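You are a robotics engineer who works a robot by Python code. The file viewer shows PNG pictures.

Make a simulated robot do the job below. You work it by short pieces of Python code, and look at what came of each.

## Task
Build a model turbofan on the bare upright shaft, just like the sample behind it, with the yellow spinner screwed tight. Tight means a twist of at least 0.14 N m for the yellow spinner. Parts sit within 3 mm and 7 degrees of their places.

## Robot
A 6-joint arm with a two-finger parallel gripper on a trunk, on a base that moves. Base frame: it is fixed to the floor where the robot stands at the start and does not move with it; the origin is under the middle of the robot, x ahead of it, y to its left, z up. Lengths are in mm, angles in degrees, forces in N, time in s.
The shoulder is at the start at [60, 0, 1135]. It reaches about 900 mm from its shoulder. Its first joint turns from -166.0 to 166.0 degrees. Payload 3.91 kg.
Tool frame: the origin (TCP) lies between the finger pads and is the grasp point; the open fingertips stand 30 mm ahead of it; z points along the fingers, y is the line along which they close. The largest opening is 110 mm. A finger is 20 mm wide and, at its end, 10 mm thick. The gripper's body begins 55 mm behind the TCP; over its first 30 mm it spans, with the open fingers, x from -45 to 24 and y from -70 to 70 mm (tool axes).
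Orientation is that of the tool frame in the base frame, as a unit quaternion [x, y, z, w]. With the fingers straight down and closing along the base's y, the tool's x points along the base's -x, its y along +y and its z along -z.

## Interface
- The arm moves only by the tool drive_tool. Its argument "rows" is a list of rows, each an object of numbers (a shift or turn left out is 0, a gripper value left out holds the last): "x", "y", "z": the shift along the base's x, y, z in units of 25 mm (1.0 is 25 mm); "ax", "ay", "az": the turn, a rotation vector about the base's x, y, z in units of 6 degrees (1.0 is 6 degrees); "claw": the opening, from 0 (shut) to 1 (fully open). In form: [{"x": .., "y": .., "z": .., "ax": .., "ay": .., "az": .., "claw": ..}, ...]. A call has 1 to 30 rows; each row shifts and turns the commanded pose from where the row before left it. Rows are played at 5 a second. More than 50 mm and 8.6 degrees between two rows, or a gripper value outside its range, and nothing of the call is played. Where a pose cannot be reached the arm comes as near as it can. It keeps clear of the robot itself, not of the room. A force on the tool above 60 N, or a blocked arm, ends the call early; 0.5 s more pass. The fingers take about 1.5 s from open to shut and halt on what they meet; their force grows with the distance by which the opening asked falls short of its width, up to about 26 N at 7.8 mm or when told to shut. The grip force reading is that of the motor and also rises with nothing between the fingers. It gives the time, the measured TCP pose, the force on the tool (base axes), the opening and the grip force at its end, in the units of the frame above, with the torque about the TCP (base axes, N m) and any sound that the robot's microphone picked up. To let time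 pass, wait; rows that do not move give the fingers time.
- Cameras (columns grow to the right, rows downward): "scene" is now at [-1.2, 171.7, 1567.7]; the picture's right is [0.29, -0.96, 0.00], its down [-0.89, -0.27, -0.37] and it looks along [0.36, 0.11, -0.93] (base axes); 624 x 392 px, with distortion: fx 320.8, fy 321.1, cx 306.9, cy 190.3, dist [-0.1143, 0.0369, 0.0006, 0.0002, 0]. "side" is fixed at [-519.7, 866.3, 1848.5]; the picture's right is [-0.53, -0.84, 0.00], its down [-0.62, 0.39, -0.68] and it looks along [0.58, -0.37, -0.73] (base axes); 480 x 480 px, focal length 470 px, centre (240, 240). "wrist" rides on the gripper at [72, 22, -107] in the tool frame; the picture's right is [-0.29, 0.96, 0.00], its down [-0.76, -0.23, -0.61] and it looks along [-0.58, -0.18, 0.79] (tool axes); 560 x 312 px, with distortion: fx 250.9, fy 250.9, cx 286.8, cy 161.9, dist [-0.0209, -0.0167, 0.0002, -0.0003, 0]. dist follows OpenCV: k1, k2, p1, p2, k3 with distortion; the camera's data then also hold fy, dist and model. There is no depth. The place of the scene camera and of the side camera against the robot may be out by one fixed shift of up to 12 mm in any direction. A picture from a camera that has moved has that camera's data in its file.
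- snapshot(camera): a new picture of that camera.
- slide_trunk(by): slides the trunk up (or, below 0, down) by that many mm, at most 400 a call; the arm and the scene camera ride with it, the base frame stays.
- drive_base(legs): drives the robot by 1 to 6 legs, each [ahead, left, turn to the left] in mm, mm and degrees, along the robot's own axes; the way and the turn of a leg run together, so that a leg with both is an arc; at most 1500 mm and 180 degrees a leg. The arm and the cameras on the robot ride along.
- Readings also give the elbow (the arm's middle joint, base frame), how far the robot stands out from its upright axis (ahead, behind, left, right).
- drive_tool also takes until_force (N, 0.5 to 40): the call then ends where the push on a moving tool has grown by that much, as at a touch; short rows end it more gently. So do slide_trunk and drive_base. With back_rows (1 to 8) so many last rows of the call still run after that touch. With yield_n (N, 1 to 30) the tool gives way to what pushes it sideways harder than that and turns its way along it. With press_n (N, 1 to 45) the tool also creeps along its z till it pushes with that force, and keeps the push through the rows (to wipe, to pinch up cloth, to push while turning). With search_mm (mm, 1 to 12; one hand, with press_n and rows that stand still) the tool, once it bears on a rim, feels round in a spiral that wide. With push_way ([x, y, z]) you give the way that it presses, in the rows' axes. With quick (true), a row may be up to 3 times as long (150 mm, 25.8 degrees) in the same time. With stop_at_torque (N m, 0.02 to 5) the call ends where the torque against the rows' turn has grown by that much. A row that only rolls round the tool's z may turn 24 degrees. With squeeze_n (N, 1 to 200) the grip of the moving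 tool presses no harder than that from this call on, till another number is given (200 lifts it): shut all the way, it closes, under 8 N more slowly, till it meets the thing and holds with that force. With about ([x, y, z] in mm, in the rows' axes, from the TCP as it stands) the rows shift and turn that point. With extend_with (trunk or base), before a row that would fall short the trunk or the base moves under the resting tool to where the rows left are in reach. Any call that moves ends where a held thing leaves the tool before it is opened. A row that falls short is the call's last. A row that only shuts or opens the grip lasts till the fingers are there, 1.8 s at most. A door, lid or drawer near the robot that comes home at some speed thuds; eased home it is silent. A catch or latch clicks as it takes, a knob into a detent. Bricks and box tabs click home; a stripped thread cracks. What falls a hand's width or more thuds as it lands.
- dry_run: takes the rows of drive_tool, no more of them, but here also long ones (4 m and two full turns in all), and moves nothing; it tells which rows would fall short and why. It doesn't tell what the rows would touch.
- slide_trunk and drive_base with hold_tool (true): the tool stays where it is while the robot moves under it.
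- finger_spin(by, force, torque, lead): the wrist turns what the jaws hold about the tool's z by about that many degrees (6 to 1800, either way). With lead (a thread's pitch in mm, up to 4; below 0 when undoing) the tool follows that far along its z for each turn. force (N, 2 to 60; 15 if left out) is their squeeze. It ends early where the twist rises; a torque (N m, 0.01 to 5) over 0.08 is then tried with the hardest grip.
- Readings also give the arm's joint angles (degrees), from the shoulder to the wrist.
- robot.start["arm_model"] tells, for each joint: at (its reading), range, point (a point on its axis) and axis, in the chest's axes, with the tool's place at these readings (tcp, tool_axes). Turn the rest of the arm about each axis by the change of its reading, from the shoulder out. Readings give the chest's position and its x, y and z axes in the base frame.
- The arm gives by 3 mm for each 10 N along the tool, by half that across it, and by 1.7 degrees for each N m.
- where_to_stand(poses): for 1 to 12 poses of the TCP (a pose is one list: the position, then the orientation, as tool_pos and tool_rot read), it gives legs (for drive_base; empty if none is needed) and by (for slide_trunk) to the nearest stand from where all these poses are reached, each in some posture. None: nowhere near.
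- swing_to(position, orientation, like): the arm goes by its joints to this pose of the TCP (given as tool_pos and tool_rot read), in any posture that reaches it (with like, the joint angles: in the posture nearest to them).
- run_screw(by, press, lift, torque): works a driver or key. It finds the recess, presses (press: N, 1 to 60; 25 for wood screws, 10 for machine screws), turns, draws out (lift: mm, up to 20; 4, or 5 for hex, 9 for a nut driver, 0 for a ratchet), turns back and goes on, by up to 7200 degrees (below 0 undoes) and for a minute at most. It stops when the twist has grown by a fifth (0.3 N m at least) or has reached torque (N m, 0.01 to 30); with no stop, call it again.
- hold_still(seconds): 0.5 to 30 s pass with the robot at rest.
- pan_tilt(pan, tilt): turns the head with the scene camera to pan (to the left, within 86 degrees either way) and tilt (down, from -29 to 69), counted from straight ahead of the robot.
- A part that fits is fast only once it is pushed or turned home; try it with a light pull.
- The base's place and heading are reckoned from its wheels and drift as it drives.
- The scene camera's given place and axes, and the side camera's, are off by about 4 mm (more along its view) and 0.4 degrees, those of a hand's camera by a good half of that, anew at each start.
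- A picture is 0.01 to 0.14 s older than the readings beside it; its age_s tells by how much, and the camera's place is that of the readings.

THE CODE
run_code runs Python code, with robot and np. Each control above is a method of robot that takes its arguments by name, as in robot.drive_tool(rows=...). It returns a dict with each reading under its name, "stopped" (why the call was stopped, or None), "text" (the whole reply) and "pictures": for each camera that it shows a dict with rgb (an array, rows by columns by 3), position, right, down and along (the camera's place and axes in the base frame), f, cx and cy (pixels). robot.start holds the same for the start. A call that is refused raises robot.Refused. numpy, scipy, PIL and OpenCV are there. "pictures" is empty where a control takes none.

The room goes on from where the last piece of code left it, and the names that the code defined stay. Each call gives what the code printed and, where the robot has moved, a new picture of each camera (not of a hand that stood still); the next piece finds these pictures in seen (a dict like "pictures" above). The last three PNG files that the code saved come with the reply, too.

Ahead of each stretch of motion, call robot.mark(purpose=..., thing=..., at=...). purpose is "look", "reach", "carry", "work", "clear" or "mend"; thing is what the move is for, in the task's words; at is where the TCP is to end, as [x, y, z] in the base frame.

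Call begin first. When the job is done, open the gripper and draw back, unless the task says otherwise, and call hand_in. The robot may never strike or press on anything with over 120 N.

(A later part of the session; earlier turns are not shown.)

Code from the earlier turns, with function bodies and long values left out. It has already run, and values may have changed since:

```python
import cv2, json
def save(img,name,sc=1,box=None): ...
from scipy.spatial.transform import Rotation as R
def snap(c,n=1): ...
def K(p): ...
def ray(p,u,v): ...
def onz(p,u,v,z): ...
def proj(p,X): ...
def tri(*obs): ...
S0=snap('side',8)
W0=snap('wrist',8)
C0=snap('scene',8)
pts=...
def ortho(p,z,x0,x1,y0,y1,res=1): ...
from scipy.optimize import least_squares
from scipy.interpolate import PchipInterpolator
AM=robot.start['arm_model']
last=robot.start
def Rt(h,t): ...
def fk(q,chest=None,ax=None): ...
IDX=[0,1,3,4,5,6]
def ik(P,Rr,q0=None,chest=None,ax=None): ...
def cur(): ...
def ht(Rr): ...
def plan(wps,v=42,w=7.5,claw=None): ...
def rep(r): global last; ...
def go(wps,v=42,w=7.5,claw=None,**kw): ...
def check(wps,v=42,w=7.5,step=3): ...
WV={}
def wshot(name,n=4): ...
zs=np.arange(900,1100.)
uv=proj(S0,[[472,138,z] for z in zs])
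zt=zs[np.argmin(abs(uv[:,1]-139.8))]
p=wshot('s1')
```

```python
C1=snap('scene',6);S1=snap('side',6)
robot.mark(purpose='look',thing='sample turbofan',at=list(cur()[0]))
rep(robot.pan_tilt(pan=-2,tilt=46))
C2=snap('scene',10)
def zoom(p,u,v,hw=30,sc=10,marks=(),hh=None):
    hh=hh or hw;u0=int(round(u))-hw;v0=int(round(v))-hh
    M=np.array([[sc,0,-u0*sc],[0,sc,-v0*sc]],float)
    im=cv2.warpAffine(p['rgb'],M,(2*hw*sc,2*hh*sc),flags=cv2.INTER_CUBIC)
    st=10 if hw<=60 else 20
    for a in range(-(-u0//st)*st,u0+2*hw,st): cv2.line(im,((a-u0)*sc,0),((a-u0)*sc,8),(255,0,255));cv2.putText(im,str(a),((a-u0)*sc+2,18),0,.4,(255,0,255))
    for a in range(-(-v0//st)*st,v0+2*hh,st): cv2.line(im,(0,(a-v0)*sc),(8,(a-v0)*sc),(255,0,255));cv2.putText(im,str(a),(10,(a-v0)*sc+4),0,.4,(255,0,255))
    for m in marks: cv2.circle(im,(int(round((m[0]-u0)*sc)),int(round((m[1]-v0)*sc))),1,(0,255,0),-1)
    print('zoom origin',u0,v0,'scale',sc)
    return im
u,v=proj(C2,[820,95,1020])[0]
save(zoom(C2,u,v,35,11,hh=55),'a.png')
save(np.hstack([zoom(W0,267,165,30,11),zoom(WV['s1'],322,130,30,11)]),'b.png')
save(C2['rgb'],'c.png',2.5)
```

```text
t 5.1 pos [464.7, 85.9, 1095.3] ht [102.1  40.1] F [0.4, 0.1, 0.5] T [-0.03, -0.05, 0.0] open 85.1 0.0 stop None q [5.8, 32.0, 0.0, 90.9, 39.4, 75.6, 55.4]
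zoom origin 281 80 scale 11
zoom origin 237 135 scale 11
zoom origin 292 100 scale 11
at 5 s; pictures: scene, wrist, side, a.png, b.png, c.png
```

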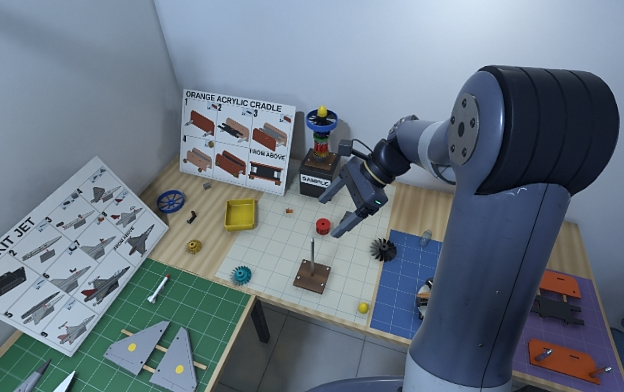

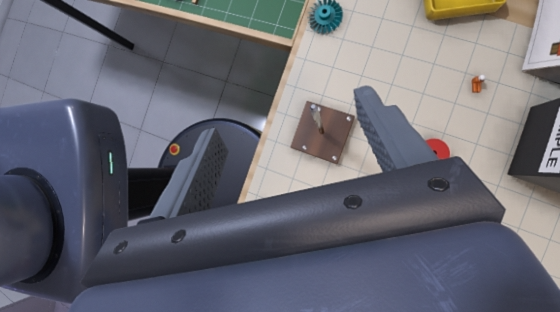

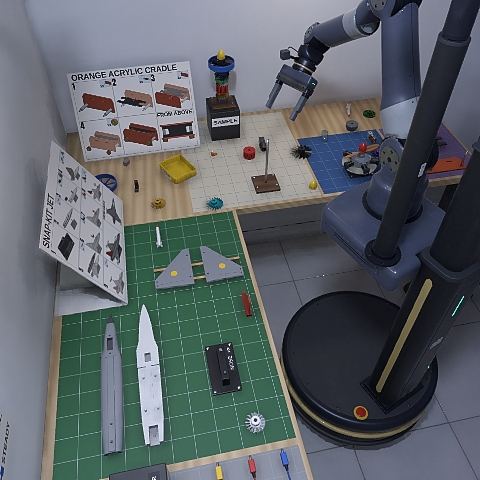

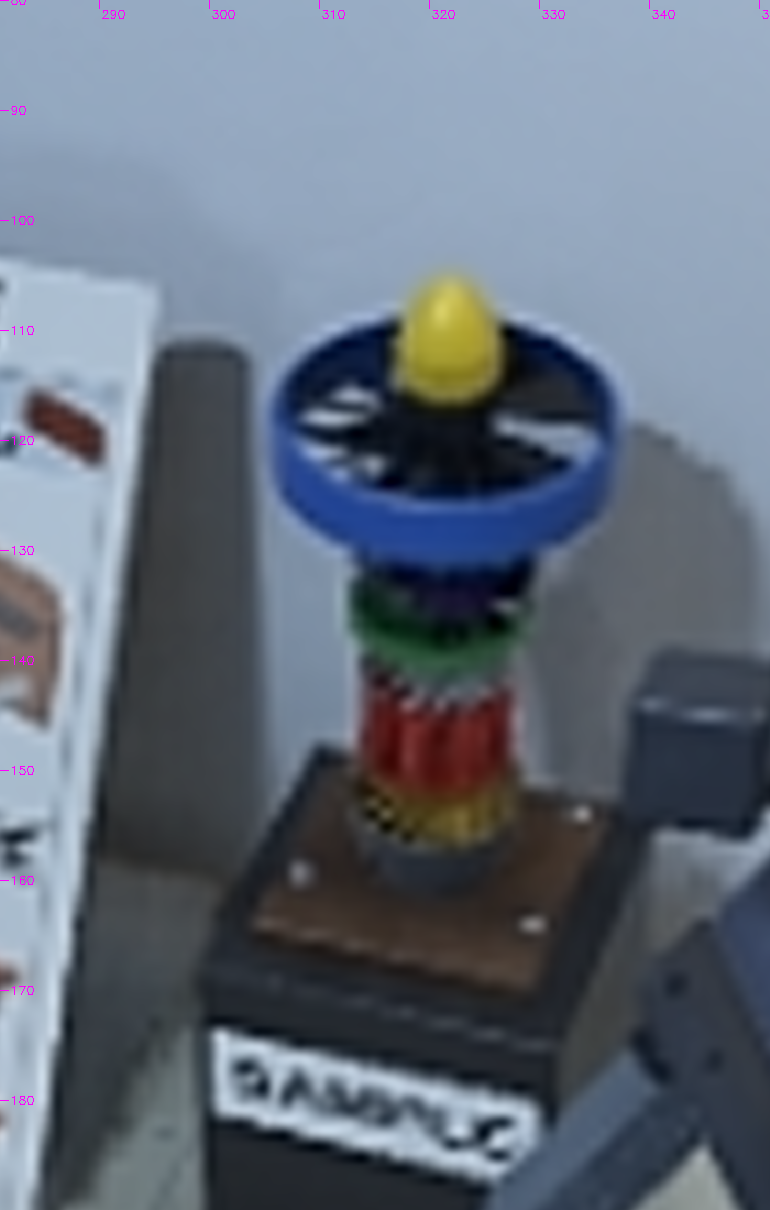

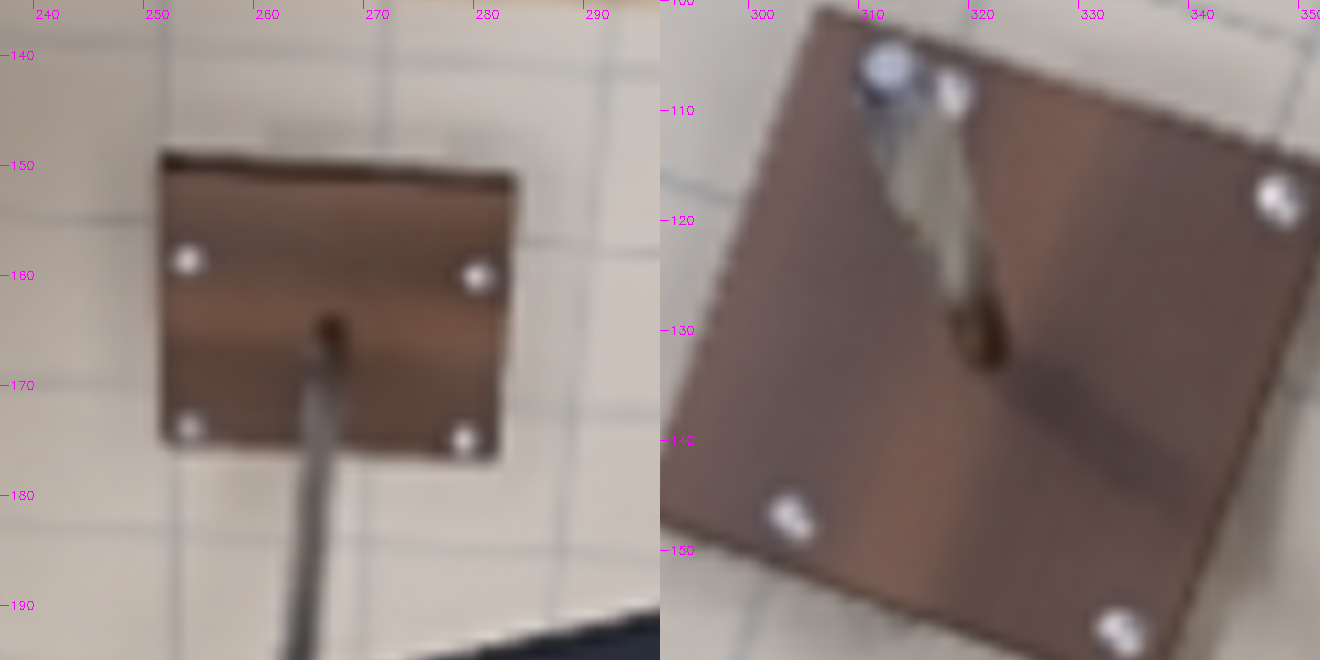

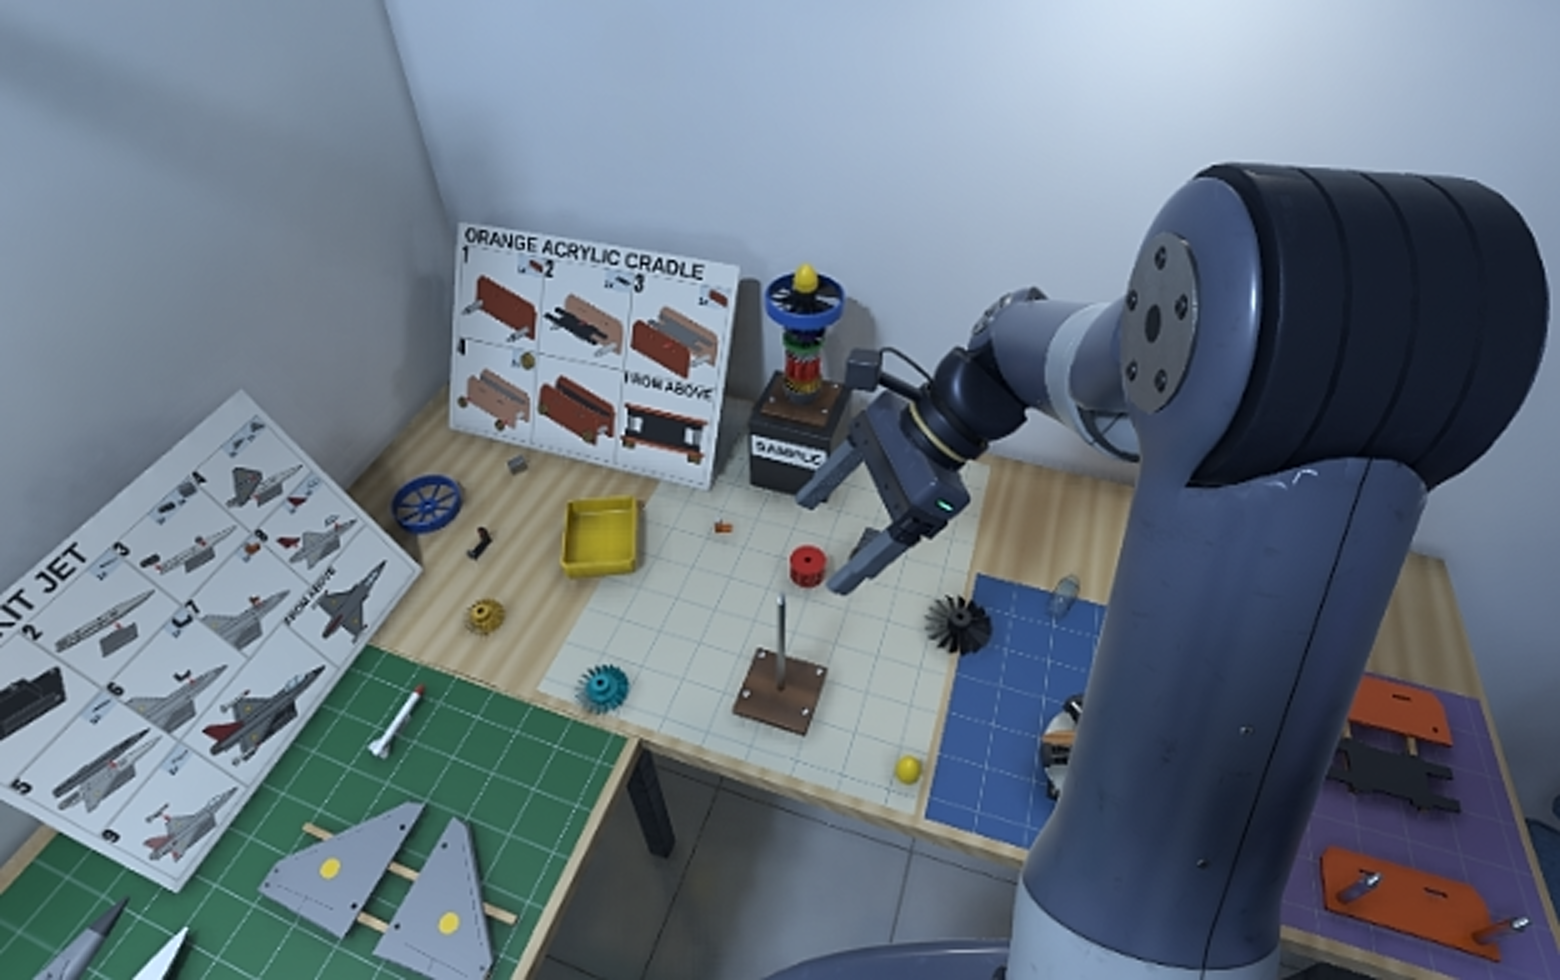

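```python
s1=WV['s1']
a=lambda x,y:(W0,237+x/11,135+y/11); b=lambda x,y:(s1,292+(x-660)/11,100+y/11)
for A,B in (((188,260),(792,517)),((477,276),(951,92)),((464,439),(1278,199)),((190,428),(1121,632)),((330,330),(982,350))):
    print(tri(a(*A),b(*B)))
print('teal',tri((W0,1031/3-.33,454/3-.33),(s1,973/3-.33,33/3-.33)))
print('top',tri(b(887,65),(C2,781/2.5-.3,597/2.5-.3)),tri(b(887,65),(S1,267.4,139.8)))
g=lambda im:(255*(im/255.)**.5).astype(np.uint8)
save(np.hstack([g(zoom(C2,321,135,20,14,hh=32)),g(zoom(S0,221,78,20,14,hh=32))]),'a.png')
save(np.hstack([ortho(s1,812,330,830,-50,400,.7),ortho(W0,812,330,830,-50,400,.7)]),'b.png')
print(S0['rgb'][70:76,215:229:2].reshape(6,-1))
```

```text
(array([437.3, 111.9, 807.6]), [2.5, 2.5])
(array([462. , 175. , 807.3]), [3.0, 3.0])
(array([509.6, 156.5, 806.3]), [3.1, 3.1])
(array([485.9,  93.3, 806.7]), [2.6, 2.6])
(array([466.4, 136.3, 807.6]), [2.3, 2.3])
teal (array([474.7, 334.2, 816.5]), [3.3, 3.3])
top (array([466.4, 129.5, 989.9]), [6.7, 6.7]) (array([470.1, 136.7, 993.6]), [2.0, 2.0])
zoom origin 301 103 scale 14
zoom origin 201 46 scale 14
[[ 35  60 121  35  62 130  34  62 131  33  62 131  32  62 130  33  62 128  37  63 124]
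 [ 69  85 131  47  68 124  44  69 127  41  70 128  40  70 126  46  72 124  32  53  96]
 [ 58  63  91  22  32  68  21  39  77  18  41  80   3  29  63   0  10  40   0  11  34]
 [ 21  19  39  24  25  45   0   8  29   0   5  29   6  23  43  26  36  56   3   8  24]
 [  8   5  21  23  21  34  37  37  54  20  21  43  25  28  49  27  26  50   2   0  19]
 [ 66  66  77   0   1   8   5   5  19  23  17  43  20  14  40  29  21  51  15  10  32]]
at 5 s; pictures: a.png, b.png
```

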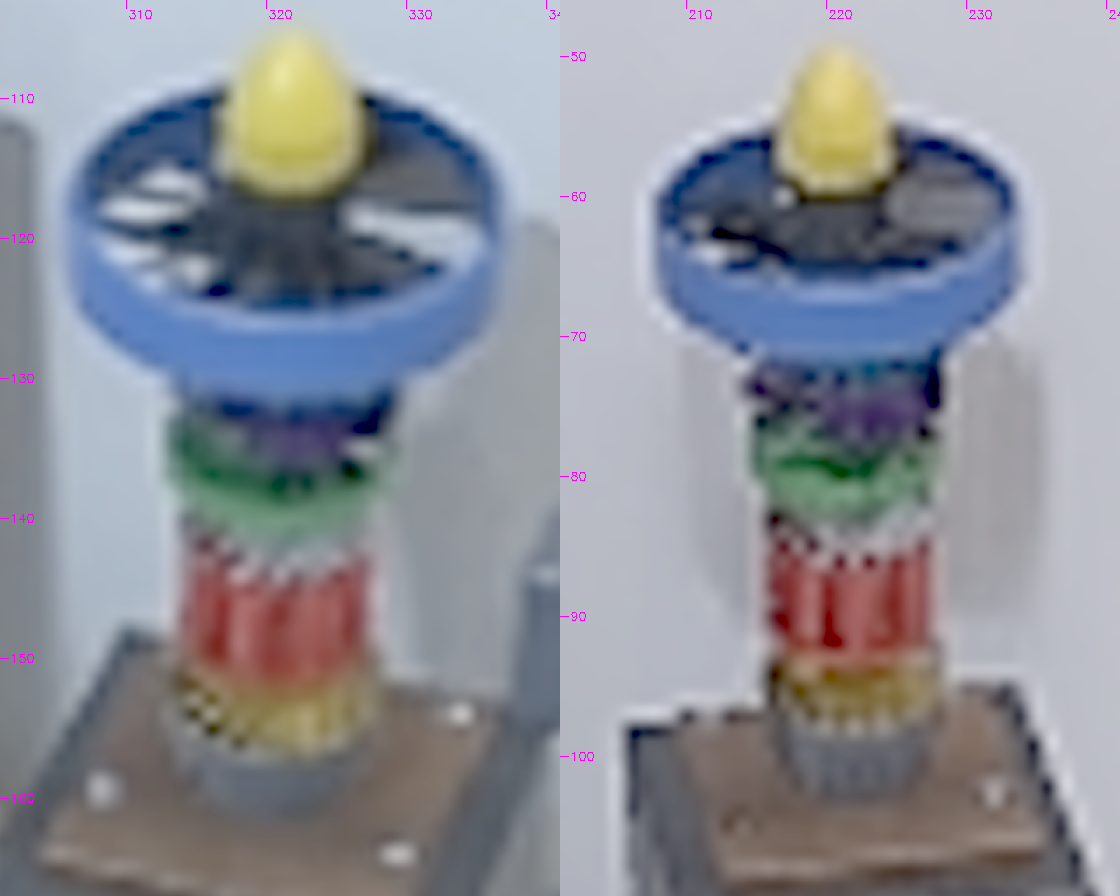

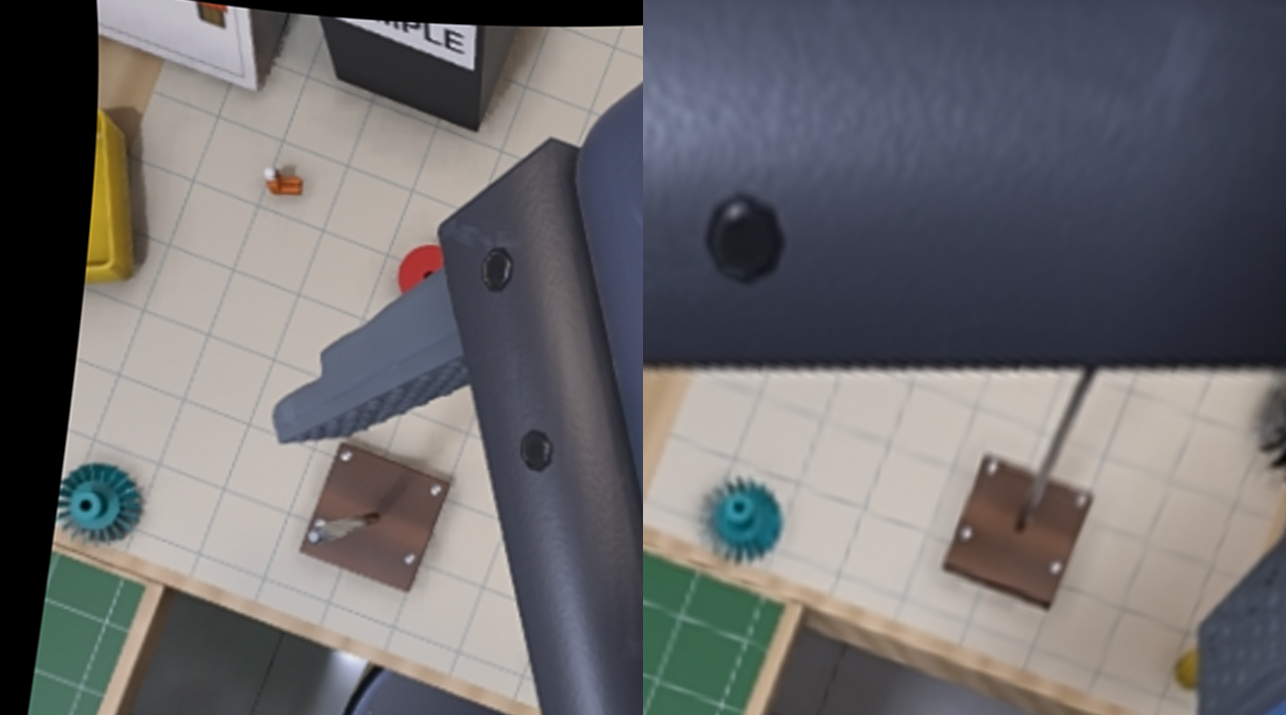

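```python
print(onz(S0,1055/3-.33,370/3-.33,798+28), onz(S0,1031/3,454/3,0)[:0], onz(S0,130+425/5-.4,30+856/5-.4,816.5), onz(S0,130+680/5-.4,30+760/5-.4,807.6))
robot.mark(purpose='reach',thing='grey exhaust cone',at=[560,-345,835])
go([(505,-130,1075,82,44),(545,-375,945,62,45)])
p=wshot('g1');save(p['rgb'],'a.png',3)
C3=snap('scene',6);S3=snap('side',6)
```

```text
[ 583.72743403 -343.67159468  826.        ] [] [488.93481205 325.9225363  816.5       ] [488.66845718 124.14148272 807.6       ]
t 9.0 pos [543.0, -375.0, 946.6] ht [62.  45.1] F [0.5, -0.8, 0.7] T [-0.02, -0.03, -0.01] open 85.1 0.1 stop None q [50.5, 77.5, 0.0, 33.9, 40.9, 89.6, 59.6]
{"joints allow a turn about the tool's z of": [110.0, -230.0]}
at 9 s; pictures: scene, wrist, side, a.png
```

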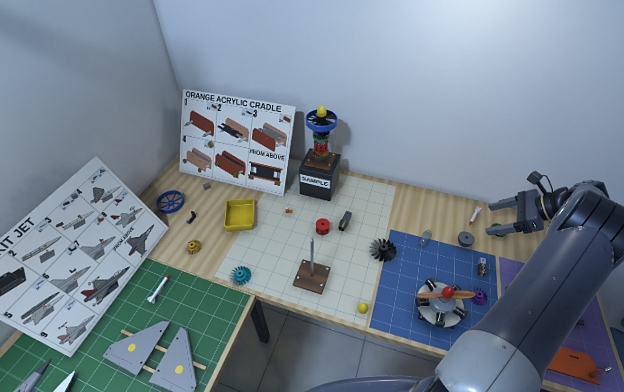

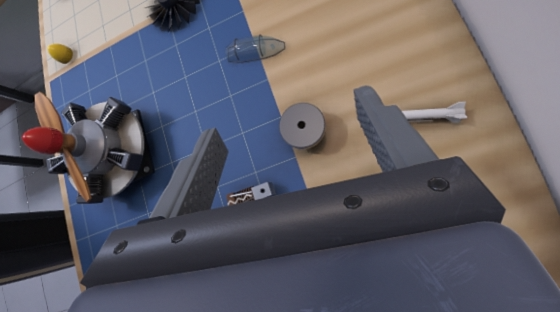

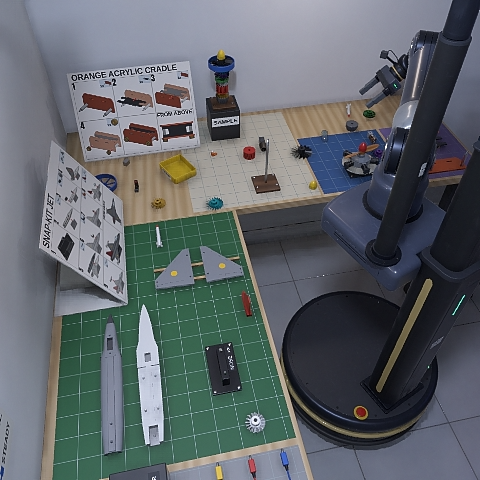

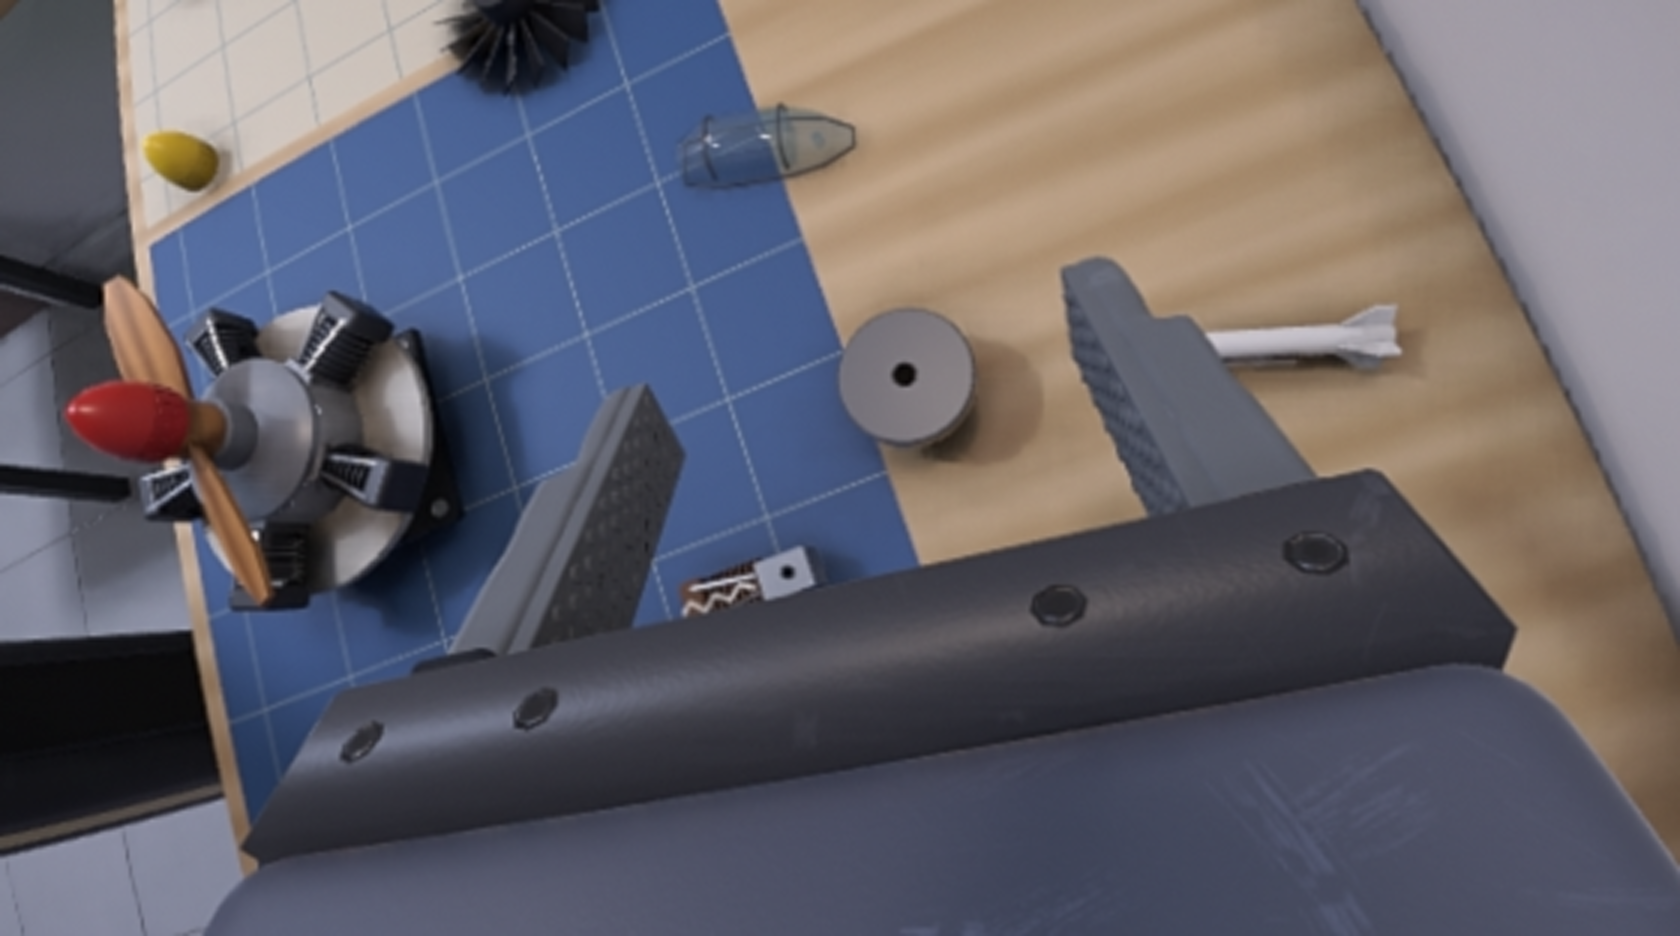

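```python
from scipy import ndimage as ndi
def rays(p,uv):
    xy=cv2.undistortPointsIter(np.array(uv,float).reshape(-1,1,2),K(p),np.array(p.get('dist',np.zeros(5)),float),None,None,(3,50,1e-9)).reshape(-1,2)
    return np.c_[xy,np.ones(len(xy))]
def axes(p): return np.stack([p['right'],p['down'],p['along']],1)
def back(p,uv,z):
    d=rays(p,uv)@axes(p).T;return p['position']+d*((z-p['position'][2])/d[:,2])[:,None]
def ridges(p,sg=1.0):
    g=p['rgb'].astype(float)@[.45,.45,.1]
    D=lambda o:ndi.gaussian_filter(g,sg,order=o)
    gx,gy,xx,xy,yy=D((0,1)),D((1,0)),D((0,2)),D((1,1)),D((2,0))
    H=np.stack([np.stack([xx,xy],-1),np.stack([xy,yy],-1)],-1);w,V=np.linalg.eigh(H)
    k=np.argmax(abs(w),-1);l=np.take_along_axis(w,k[...,None],-1)[...,0];l2=np.take_along_axis(w,1-k[...,None],-1)[...,0]
    n=np.take_along_axis(V,k[...,None,None].repeat(2,-2),-1)[...,0]
    t=-(gx*n[...,0]+gy*n[...,1])/(l+1e-9)
    ok=(abs(t)<.55)&(abs(l)>1.5)&(abs(l2)<.35*abs(l));v,u=np.nonzero(ok)
    med=cv2.medianBlur(p['rgb'],7).astype(float)
    sd=ndi.maximum_filter(med.sum(2),5)-ndi.minimum_filter(med.sum(2),5)
    return np.c_[u+t[ok]*n[ok][:,0],v+t[ok]*n[ok][:,1]],n[ok],l[ok],med[ok],sd[ok]
PHI=np.radians(-20.7);ZT=798
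def tf(X,phi=None):
    phi=PHI if phi is None else phi
    return np.c_[X[:,0]*np.cos(phi)+X[:,1]*np.sin(phi),-X[:,0]*np.sin(phi)+X[:,1]*np.cos(phi)]
def gridpts(p):
    uv,n,l,c,sd=ridges(p);T=tf(back(p,uv,ZT));T2=tf(back(p,uv+np.c_[-n[:,1],n[:,0]],ZT));d=T2-T;d/=np.linalg.norm(d,axis=1)[:,None]
    ax=np.where(abs(d[:,1])>.97,0,np.where(abs(d[:,0])>.97,1,-1))
    m=np.full(len(uv),-1)
    m[(T[:,0]>305)&(T[:,0]<800)&(T[:,1]>125)&(T[:,1]<540)&(l>0)&(c.min(1)>95)&(np.ptp(c,axis=1)<45)]=0
    m[(T[:,0]>305)&(T[:,0]<620)&(T[:,1]>-260)&(T[:,1]<105)&(l<0)&(c[:,2]>c[:,0]*1.55)]=1
    m[(T[:,0]>-480)&(T[:,0]<285)&(T[:,1]>440)&(T[:,1]<950)&(l<0)&(c[:,1]>c[:,0]*1.3)&(c[:,1]>c[:,2]*1.1)]=2
    k=(m>=0)&(ax>=0)&(sd<40)
    return dict(uv=uv[k],T=T[k],ax=ax[k],m=m[k])
for nm,p in (('W0',W0),('s1',s1),('g1',WV['g1']),('C1',C1),('C2',C2),('C3',C3),('S3',S3)):
    G=gridpts(p);out=[]
    for m in range(3):
        for a_ in range(2):
            k=(G['m']==m)&(G['ax']==a_);x=G['T'][k,a_]
            if len(x)<30: out.append('-');continue
            ps=np.arange(42,60,.05);Z=np.array([np.exp(2j*np.pi*x/q).mean() for q in ps]);i=np.argmax(abs(Z));z=np.exp(2j*np.pi*x/50).mean()
            out.append('%d: %.2f(%.2f) ph%.1f'%(len(x),ps[i],abs(Z[i]),np.angle(z)/2/np.pi*50))
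    print(nm,out)
```

```text
W0 ['293: 49.15(0.99) ph15.6', '186: 49.75(1.00) ph0.0', '141: 49.40(0.98) ph19.9', '121: 49.90(1.00) ph12.1', '347: 49.55(0.97) ph-0.4', '296: 49.95(0.99) ph-4.3']
s1 ['813: 50.00(0.97) ph18.5', '798: 50.10(1.00) ph5.0', '-', '-', '67: 50.35(0.94) ph-2.4', '64: 59.95(1.00) ph1.4']
g1 ['125: 50.40(1.00) ph19.9', '130: 50.70(0.99) ph8.7', '508: 50.10(0.97) ph-24.4', '578: 50.35(0.97) ph16.2', '-', '-']
C1 ['490: 50.55(0.99) ph-17.9', '396: 50.20(1.00) ph-8.5', '184: 50.65(0.99) ph-12.8', '165: 53.90(0.78) ph-0.5', '884: 49.80(0.99) ph11.4', '914: 49.55(0.99) ph-14.9']
C2 ['428: 50.25(0.99) ph-22.1', '380: 49.95(0.99) ph-10.5', '130: 50.25(0.97) ph-18.1', '125: 52.25(0.88) ph-2.1', '415: 49.60(0.99) ph9.4', '427: 49.50(0.99) ph-17.1']
C3 ['475: 50.25(0.99) ph-21.9', '436: 50.00(0.97) ph-10.7', '227: 50.30(0.92) ph-18.0', '252: 50.25(0.92) ph-1.6', '416: 49.60(0.98) ph9.3', '439: 49.45(0.98) ph-17.2']
S3 ['287: 50.65(0.91) ph-7.3', '192: 50.40(0.91) ph0.1', '111: 50.80(0.97) ph-2.4', '92: 50.40(0.98) ph7.5', '1139: 50.20(0.89) ph16.8', '1077: 50.15(0.88) ph-3.1']
at 9 s; pictures: none, as the robot has not moved
```

```python
PH=np.array([[18.,4.],[24.,15.],[0.,-2.]])
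CAL={'wrist':np.zeros(6),'scene':np.zeros(6),'side':np.zeros(6)}
VIEWS={}
def corr(p,c,e=None):
    q=dict(p);A=axes(p);U,_,Vt=np.linalg.svd(A);A=U@Vt
    pos=p['position']+A@c[:3];A=A@R.from_rotvec(np.radians(c[3:])).as_matrix()
    if e is not None: pos=pos+e[:3];A=R.from_rotvec(np.radians(e[3:])).as_matrix()@A
    q.update(position=pos,right=A[:,0],down=A[:,1],along=A[:,2]);return q
def addview(nm,p,cam,off=(0,0)):
    G=gridpts(corr(p,CAL[cam]));idx=np.zeros(len(G['m']));keep=np.zeros(len(idx),bool)
    for m in range(3):
        for a_ in range(2):
            k=(G['m']==m)&(G['ax']==a_)
            if k.sum()<30: continue
            x=G['T'][k,a_]-PH[m,a_]-off[a_];x=x-np.angle(np.exp(2j*np.pi*x/50).mean())/2/np.pi*50
            idx[k]=np.round(x/50);keep[k]=abs(x-50*idx[k])<5
    VIEWS[nm]=dict(p=p,cam=cam,idx=idx[keep],ax=G['ax'][keep],m=G['m'][keep],uv=G['uv'][keep],d=rays(p,G['uv'][keep]) if keep.any() else np.zeros((0,3)))
def BA():
    global PHI,ZT,PH
    names=[n for n in VIEWS if len(VIEWS[n]['idx'])];cams=['wrist','scene','side']
    def un(x): return x[0],x[1],x[2:8].reshape(3,2),{c:x[8+6*i:14+6*i] for i,c in enumerate(cams)},x[26:].reshape(-1,6)
    def f(x,split=False):
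        phi,z,ph,cal,E=un(x);out=[]
        for nm,e in zip(names,E):
            V=VIEWS[nm];q=corr(V['p'],cal[V['cam']],e);d=V['d']@axes(q).T;s=(z-q['position'][2])/d[:,2]
            T=tf(q['position']+d*s[:,None],np.radians(phi));r=(T[np.arange(len(T)),V['ax']]-ph[V['m'],V['ax']]-50*V['idx'])/s*q['f']
            out.append(r)
        if split: return out
        r=np.concatenate(out);r=np.sign(r)*np.sqrt(np.log1p((r/.3)**2))*.3/.8
        pr=[cal['wrist']/[2,2,2.5,.3,.3,.3],cal['scene']/[9,9,9,.5,.5,.5],cal['side']/[9,9,9,.5,.5,.5],(E/[.2,.2,.2,.04,.04,.04]).ravel()]
        return np.concatenate([r]+pr)
    x0=np.r_[np.degrees(PHI),ZT,PH.ravel(),np.concatenate([CAL[c] for c in cams]),np.zeros(6*len(names))]
    if not CAL['side'].any():
        x0=least_squares(lambda x:np.r_[np.concatenate(f(x,True)),f(x)[-18-6*len(names):]],x0).x
    s=least_squares(f,x0);phi,ZT,PH,cal,E=un(s.x);PHI=np.radians(phi);CAL.update(cal)
    sd=np.sqrt(np.diag(np.linalg.inv(s.jac.T@s.jac)))
    print('phi',phi.round(2),'z',ZT.round(2),sd[1].round(2),PH.round(2).ravel());print({c:v.round(2) for c,v in cal.items()},'sd wrist',sd[8:14].round(2))
    for nm,e,r in zip(names,E,f(s.x,True)): VIEWS[nm]['e']=e;print(nm,len(r),'med',np.median(abs(r)).round(3),e.round(2))
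def V(nm): v=VIEWS[nm];return corr(v['p'],CAL[v['cam']],v.get('e'))
for nm in ('start','s1','g1'): addview(nm,WV[nm],'wrist')
addview('C1',C1,'scene',(10,-14));addview('C3',C3,'scene',(10,-14));addview('S3',S3,'side',(21,-4))
BA()
save(np.hstack([zoom(V('g1'),302,127,32,10),zoom(C3,466,239,16,20)]),'a.png')
```

```text
phi -20.73 z 799.24 0.99 [21.54  3.66 26.61 13.36  1.82 -1.42]
{'wrist': array([ 1.49, -0.32, -1.49, -0.42,  0.09, -0.1 ]), 'scene': array([-7.15, -4.87, -0.68, -0.28, -0.48,  0.09]), 'side': array([ 0.15,  5.41, -5.19, -0.24,  0.03,  0.05])} sd wrist [0.47 0.54 0.97 0.04 0.03 0.05]
start 1374 med 0.124 [ 0.08 -0.06 -0.08 -0.01 -0.06  0.07]
s1 1721 med 0.057 [ 0.13  0.05 -0.09  0.01 -0.02 -0.05]
g1 1314 med 0.064 [-0.07 -0.01  0.21  0.07  0.03 -0.  ]
C1 2997 med 0.078 [ 0.01  0.07 -0.3   0.01 -0.02  0.01]
C3 2201 med 0.099 [-0.15 -0.06  0.27  0.01  0.02 -0.01]
S3 2666 med 0.133 [-0.  0.  0.  0.  0. -0.]
zoom origin 270 95 scale 10
zoom origin 450 223 scale 20
at 9 s; pictures: a.png
```

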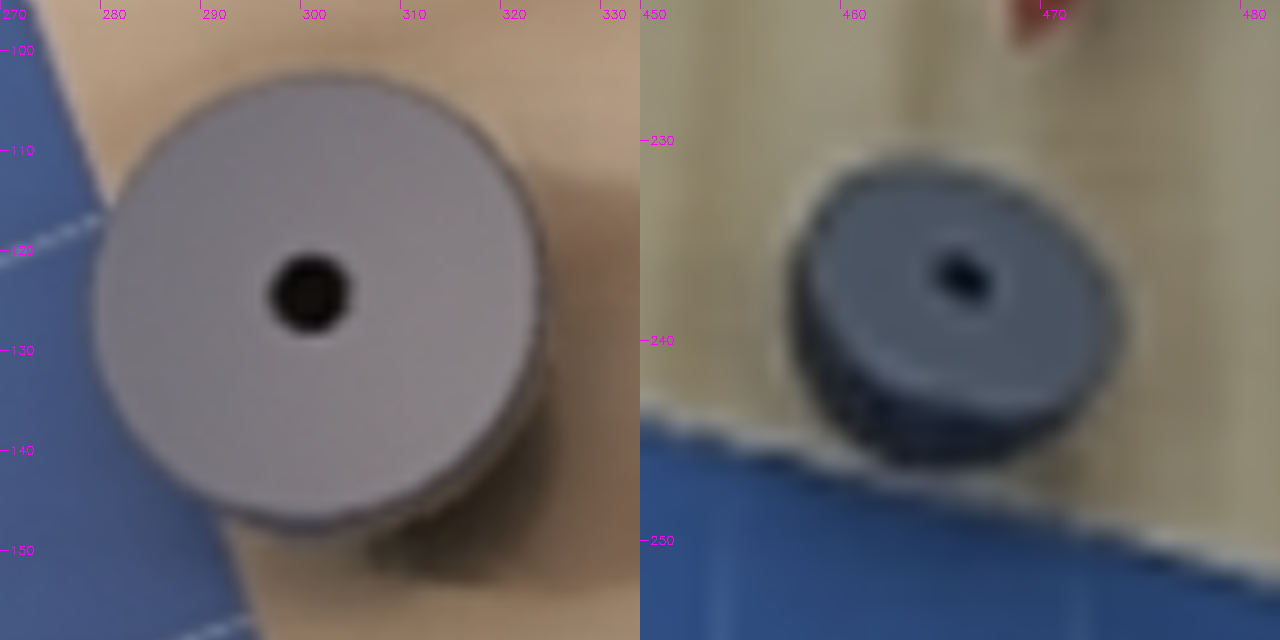

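```python
g1,c3,s3,s1,w0,c1=[V(n) for n in('g1','C3','S3','s1','start','C1')]
X,e=tri((g1,301.0,124.4),(c3,466.1,236.9));print('grey',X,e)
for uv in ((279.2,125),(324,124),(302,102.3),(301,146.8),(297,124.4),(305,124.4)): print(np.linalg.norm(onz(g1,*uv,X[2])-X).round(1),end=' ')
print('\nshaft top',tri((s1,292+227/11,100+65/11),(c3,781/2.5-.3,597/2.5-.3),(s3,267.4,139.8)))
print('shaft base',tri((w0,267,165),(s1,292+322/11,100+350/11)))
guess={'grey':(565,-335,815),'gold':(570,490,810),'red':(630,100,815),'teal':(474,334,810),'green':(604,-454,805),'purple':(391,-296,810),'fan':(539,-70,812),'blue':(758,593,810),'spinner':(373,15,812),'top':(468,136,990)}
def tile(p,X,hw=14,sc=9):
    u,v=proj(p,X)[0];return zoom(p,u,v,hw,sc)
ks=list(guess)
import io,contextlib
for nm,kk in (('a',ks[:5]),('b',ks[5:])):
    save(np.vstack([np.hstack([tile(p,guess[k],15,10) for k in kk]) for p in (c3,s3)]),nm+'.png')
```

```text
grey [ 565.5 -333.1  824.6] [0.5, 0.5]
23.1 23.4 22.9 23.8 4.3 4.1 
shaft top (array([470.2, 136.3, 981.4]), [0.7, 1.1, 0.6])
shaft base (array([470.3, 135.6, 810.3]), [0.2, 0.2])
zoom origin 451 224 scale 10
zoom origin 176 232 scale 10
zoom origin 306 212 scale 10
zoom origin 225 260 scale 10
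zoom origin 481 214 scale 10
zoom origin 337 110 scale 10
zoom origin 143 188 scale 10
zoom origin 234 138 scale 10
zoom origin 200 187 scale 10
zoom origin 352 99 scale 10
zoom origin 459 279 scale 10
zoom origin 366 236 scale 10
zoom origin 158 186 scale 10
zoom origin 345 292 scale 10
zoom origin 297 222 scale 10
zoom origin 361 137 scale 10
zoom origin 286 136 scale 10
zoom origin 92 167 scale 10
zoom origin 296 170 scale 10
zoom origin 253 123 scale 10
at 9 s; pictures: a.png, b.png
```

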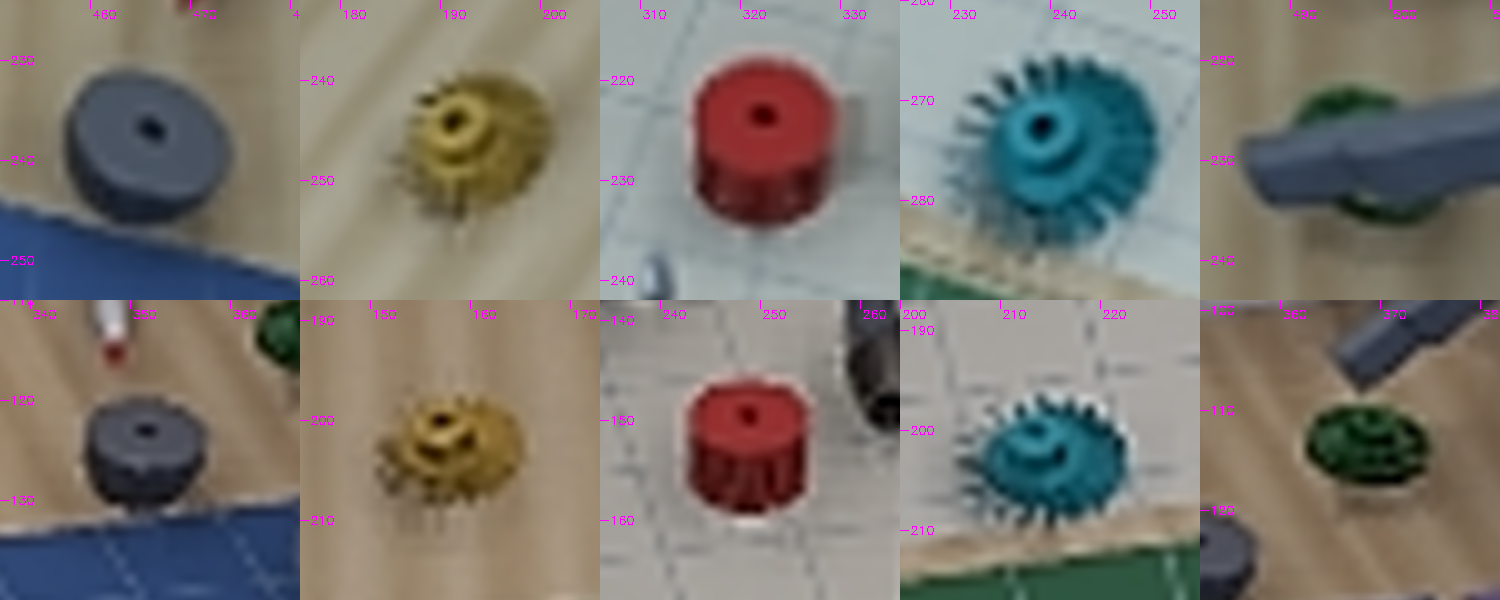

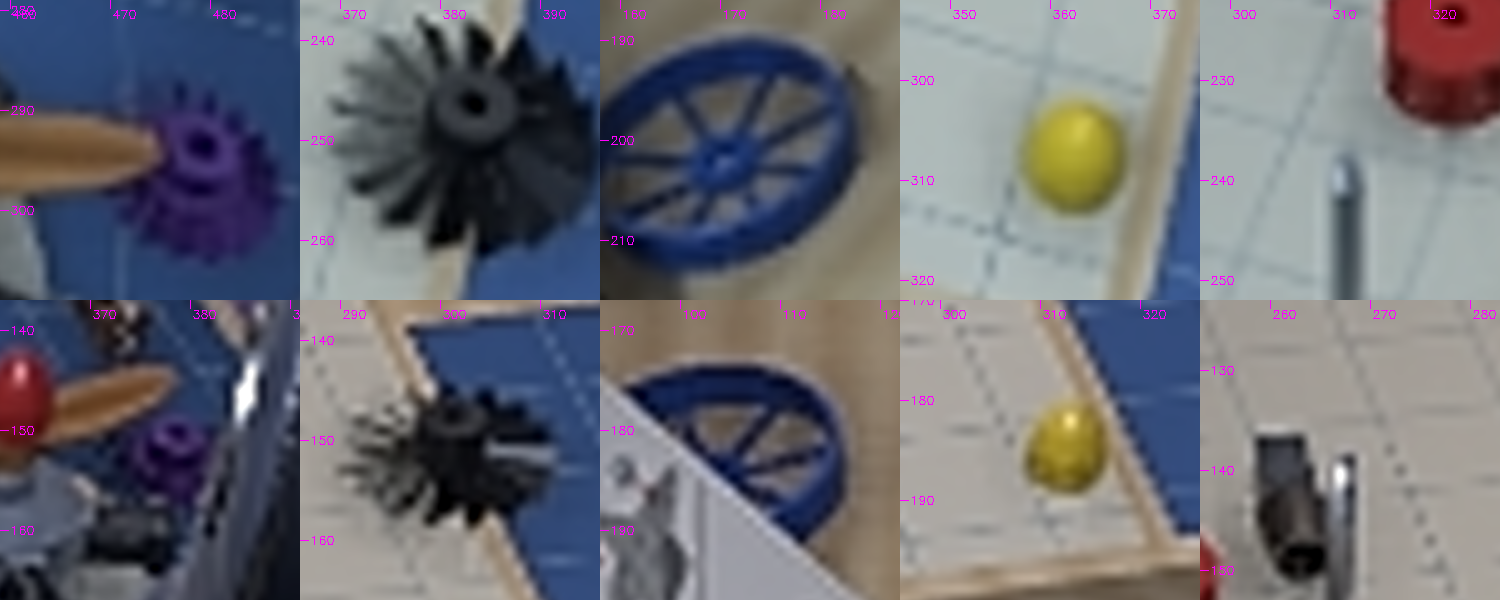

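```python
def tcp_for(G,h,t,g=(0,0,15)): return [*(np.array(G,float)-Rt(h,t).apply(g)),h,t]
w=tcp_for([565.5,-333.1,823],55,45);print(w);check([w],v=30)
robot.mark(purpose='reach',thing='grey exhaust cone',at=w[:3])
go([w],v=30,claw=70)
p=wshot('g2');addview('g2',p,'wrist');q=V('g2')
save(zoom(q,280,156,280,3,hh=156,marks=proj(q,[565.5,-333.1,824.6])),'a.png')
```

```text
[np.float64(559.4163031849104), np.float64(-341.7884194800936), np.float64(833.6066017177982), 55, 45]
6 rows
[ 545. -372.  936.   61.   45.] [50.3 77.9  0.  35.1 41.2 87.8 58.8] 0.0
[ 556. -350.  861.   57.   45.] [48.5 82.9  0.  39.1 44.4 77.3 56.9] 0.0
[ 559. -342.  834.   55.   45.] [47.9 85.2  0.  39.6 45.8 74.  56.3] 0.0
every row is in reach
t 10.7 pos [561.5, -342.3, 833.5] ht [55. 45.] F [1.1, 0.7, 0.0] T [-0.04, 0.01, 0.03] open 70.0 0.2 stop None q [47.8, 85.6, 0.0, 38.6, 45.7, 74.4, 56.8]
{"joints allow a turn about the tool's z of": [110.0, -230.0]}
zoom origin 0 0 scale 3
at 11 s; pictures: scene, wrist, side, a.png
```

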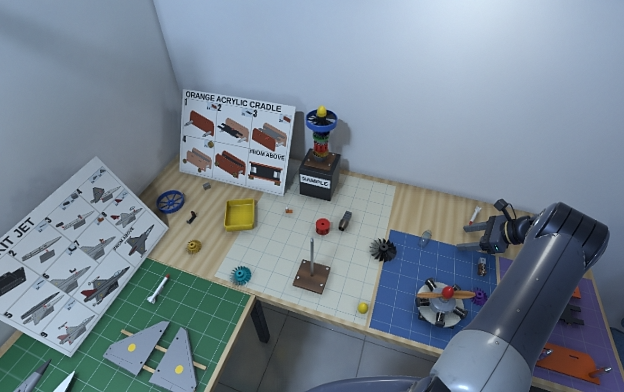

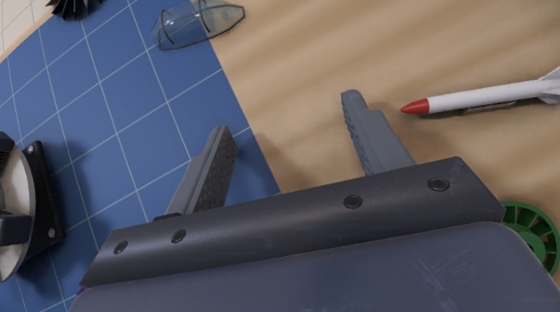

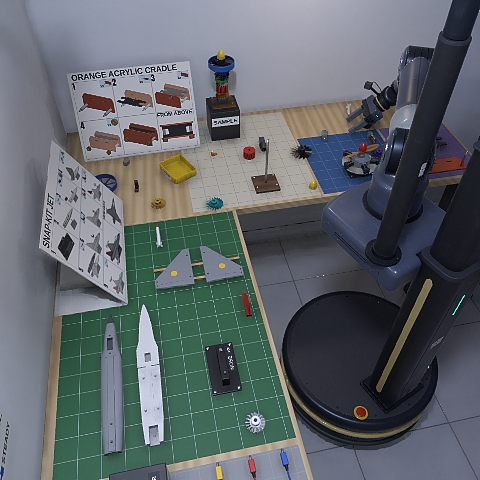

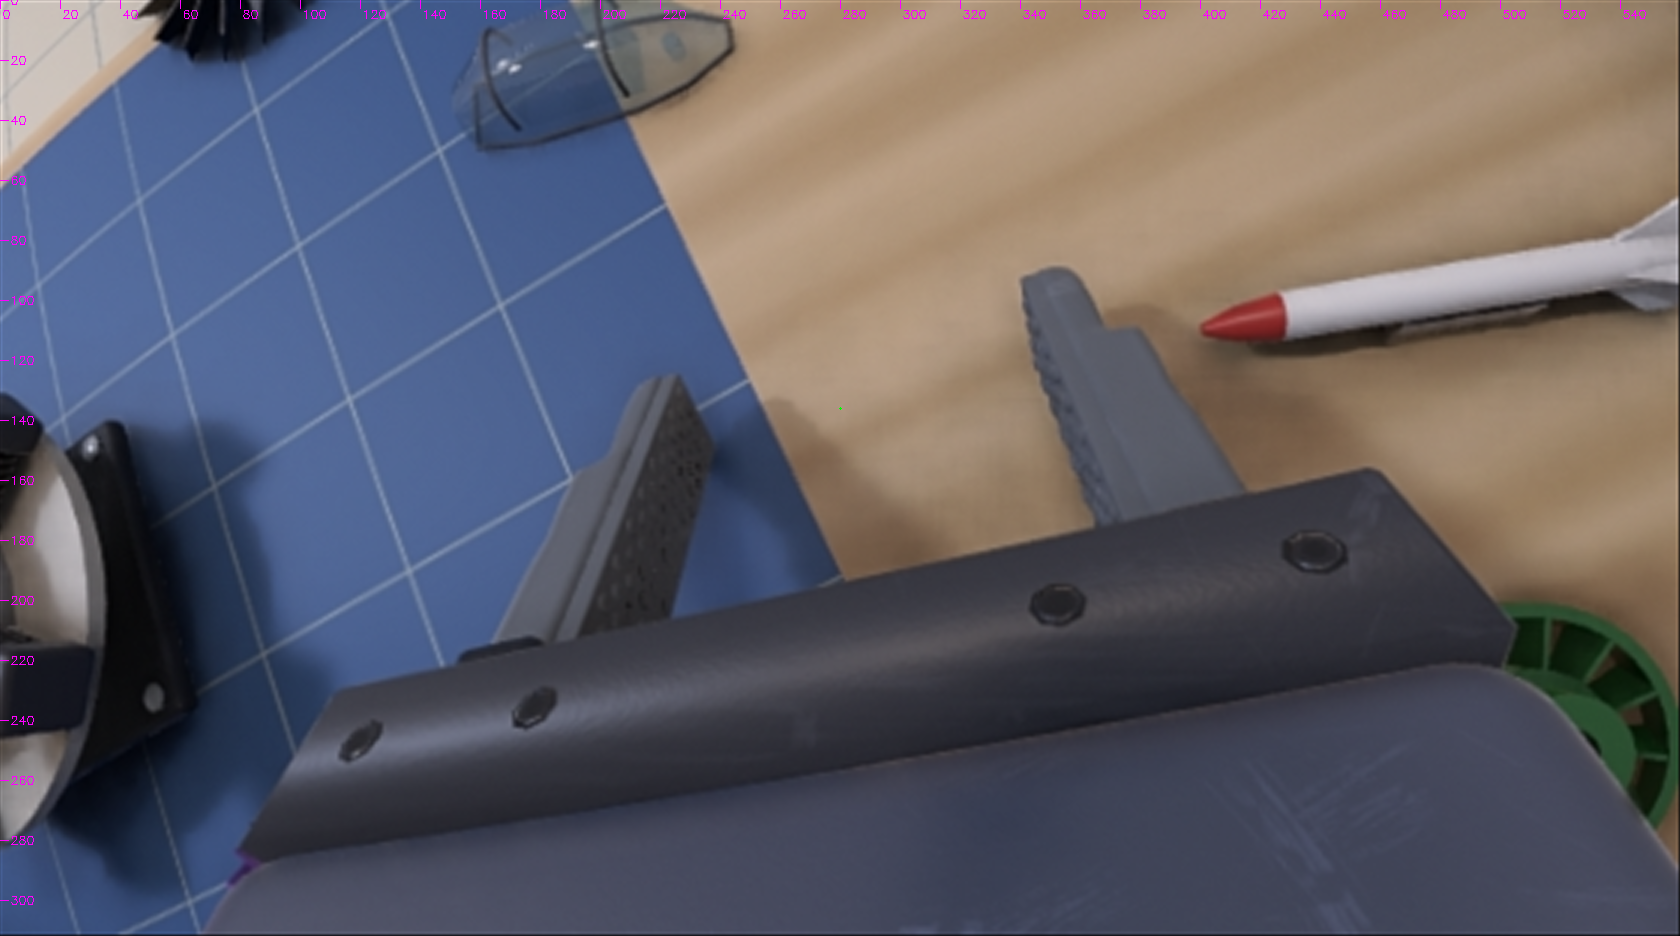

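```python
print(last['text'])
C4=snap('scene',6);S4=snap('side',6)
d=lambda a,b:np.clip(abs(a['rgb'].astype(int)-b['rgb'])*4,0,255).astype(np.uint8)
save(np.vstack([C4['rgb'],d(C3,C4)]),'a.png',2)
save(np.hstack([S4['rgb'],d(S3,S4)]),'b.png',2)
save(np.vstack([zoom(S3,370,140,100,7,hh=50),zoom(S4,370,140,100,7,hh=50)]),'c.png')
```

```text
clock: 10.7
tool_pos: [561.5, -342.3, 833.5]
tool_rot: [0.819, 0.427, 0.34, -0.176]
ft_force: [1.1, 0.7, 0.0]
torque: [-0.04, 0.01, 0.03]
opening: 70.0
grasp_force: 0.2
joint angles: [47.8, 85.6, 0.0, 38.6, 45.7, 74.4, 56.8]
elbow: [303.7, -268.6, 1192.6]
joints allow a turn about the tool's z of: [110.0, -230.0]
trunk travel left (down, up): [-575.0, 15.0]
robot x, y, heading: [-1.0, -1.6, 0.2]
stands out: [614.0, 296.0, 296.0, 521.0]
chest position: [1.3, -0.6, 1135.6]
chest axes: [[1.0, 0.0, -0.0009], [0.0, 1.0, 0.0008], [0.0009, -0.0008, 1.0]]
head pan, tilt: [-2.0, 45.9]
zoom origin 270 90 scale 7
zoom origin 270 90 scale 7
at 11 s; pictures: a.png, b.png, c.png
```

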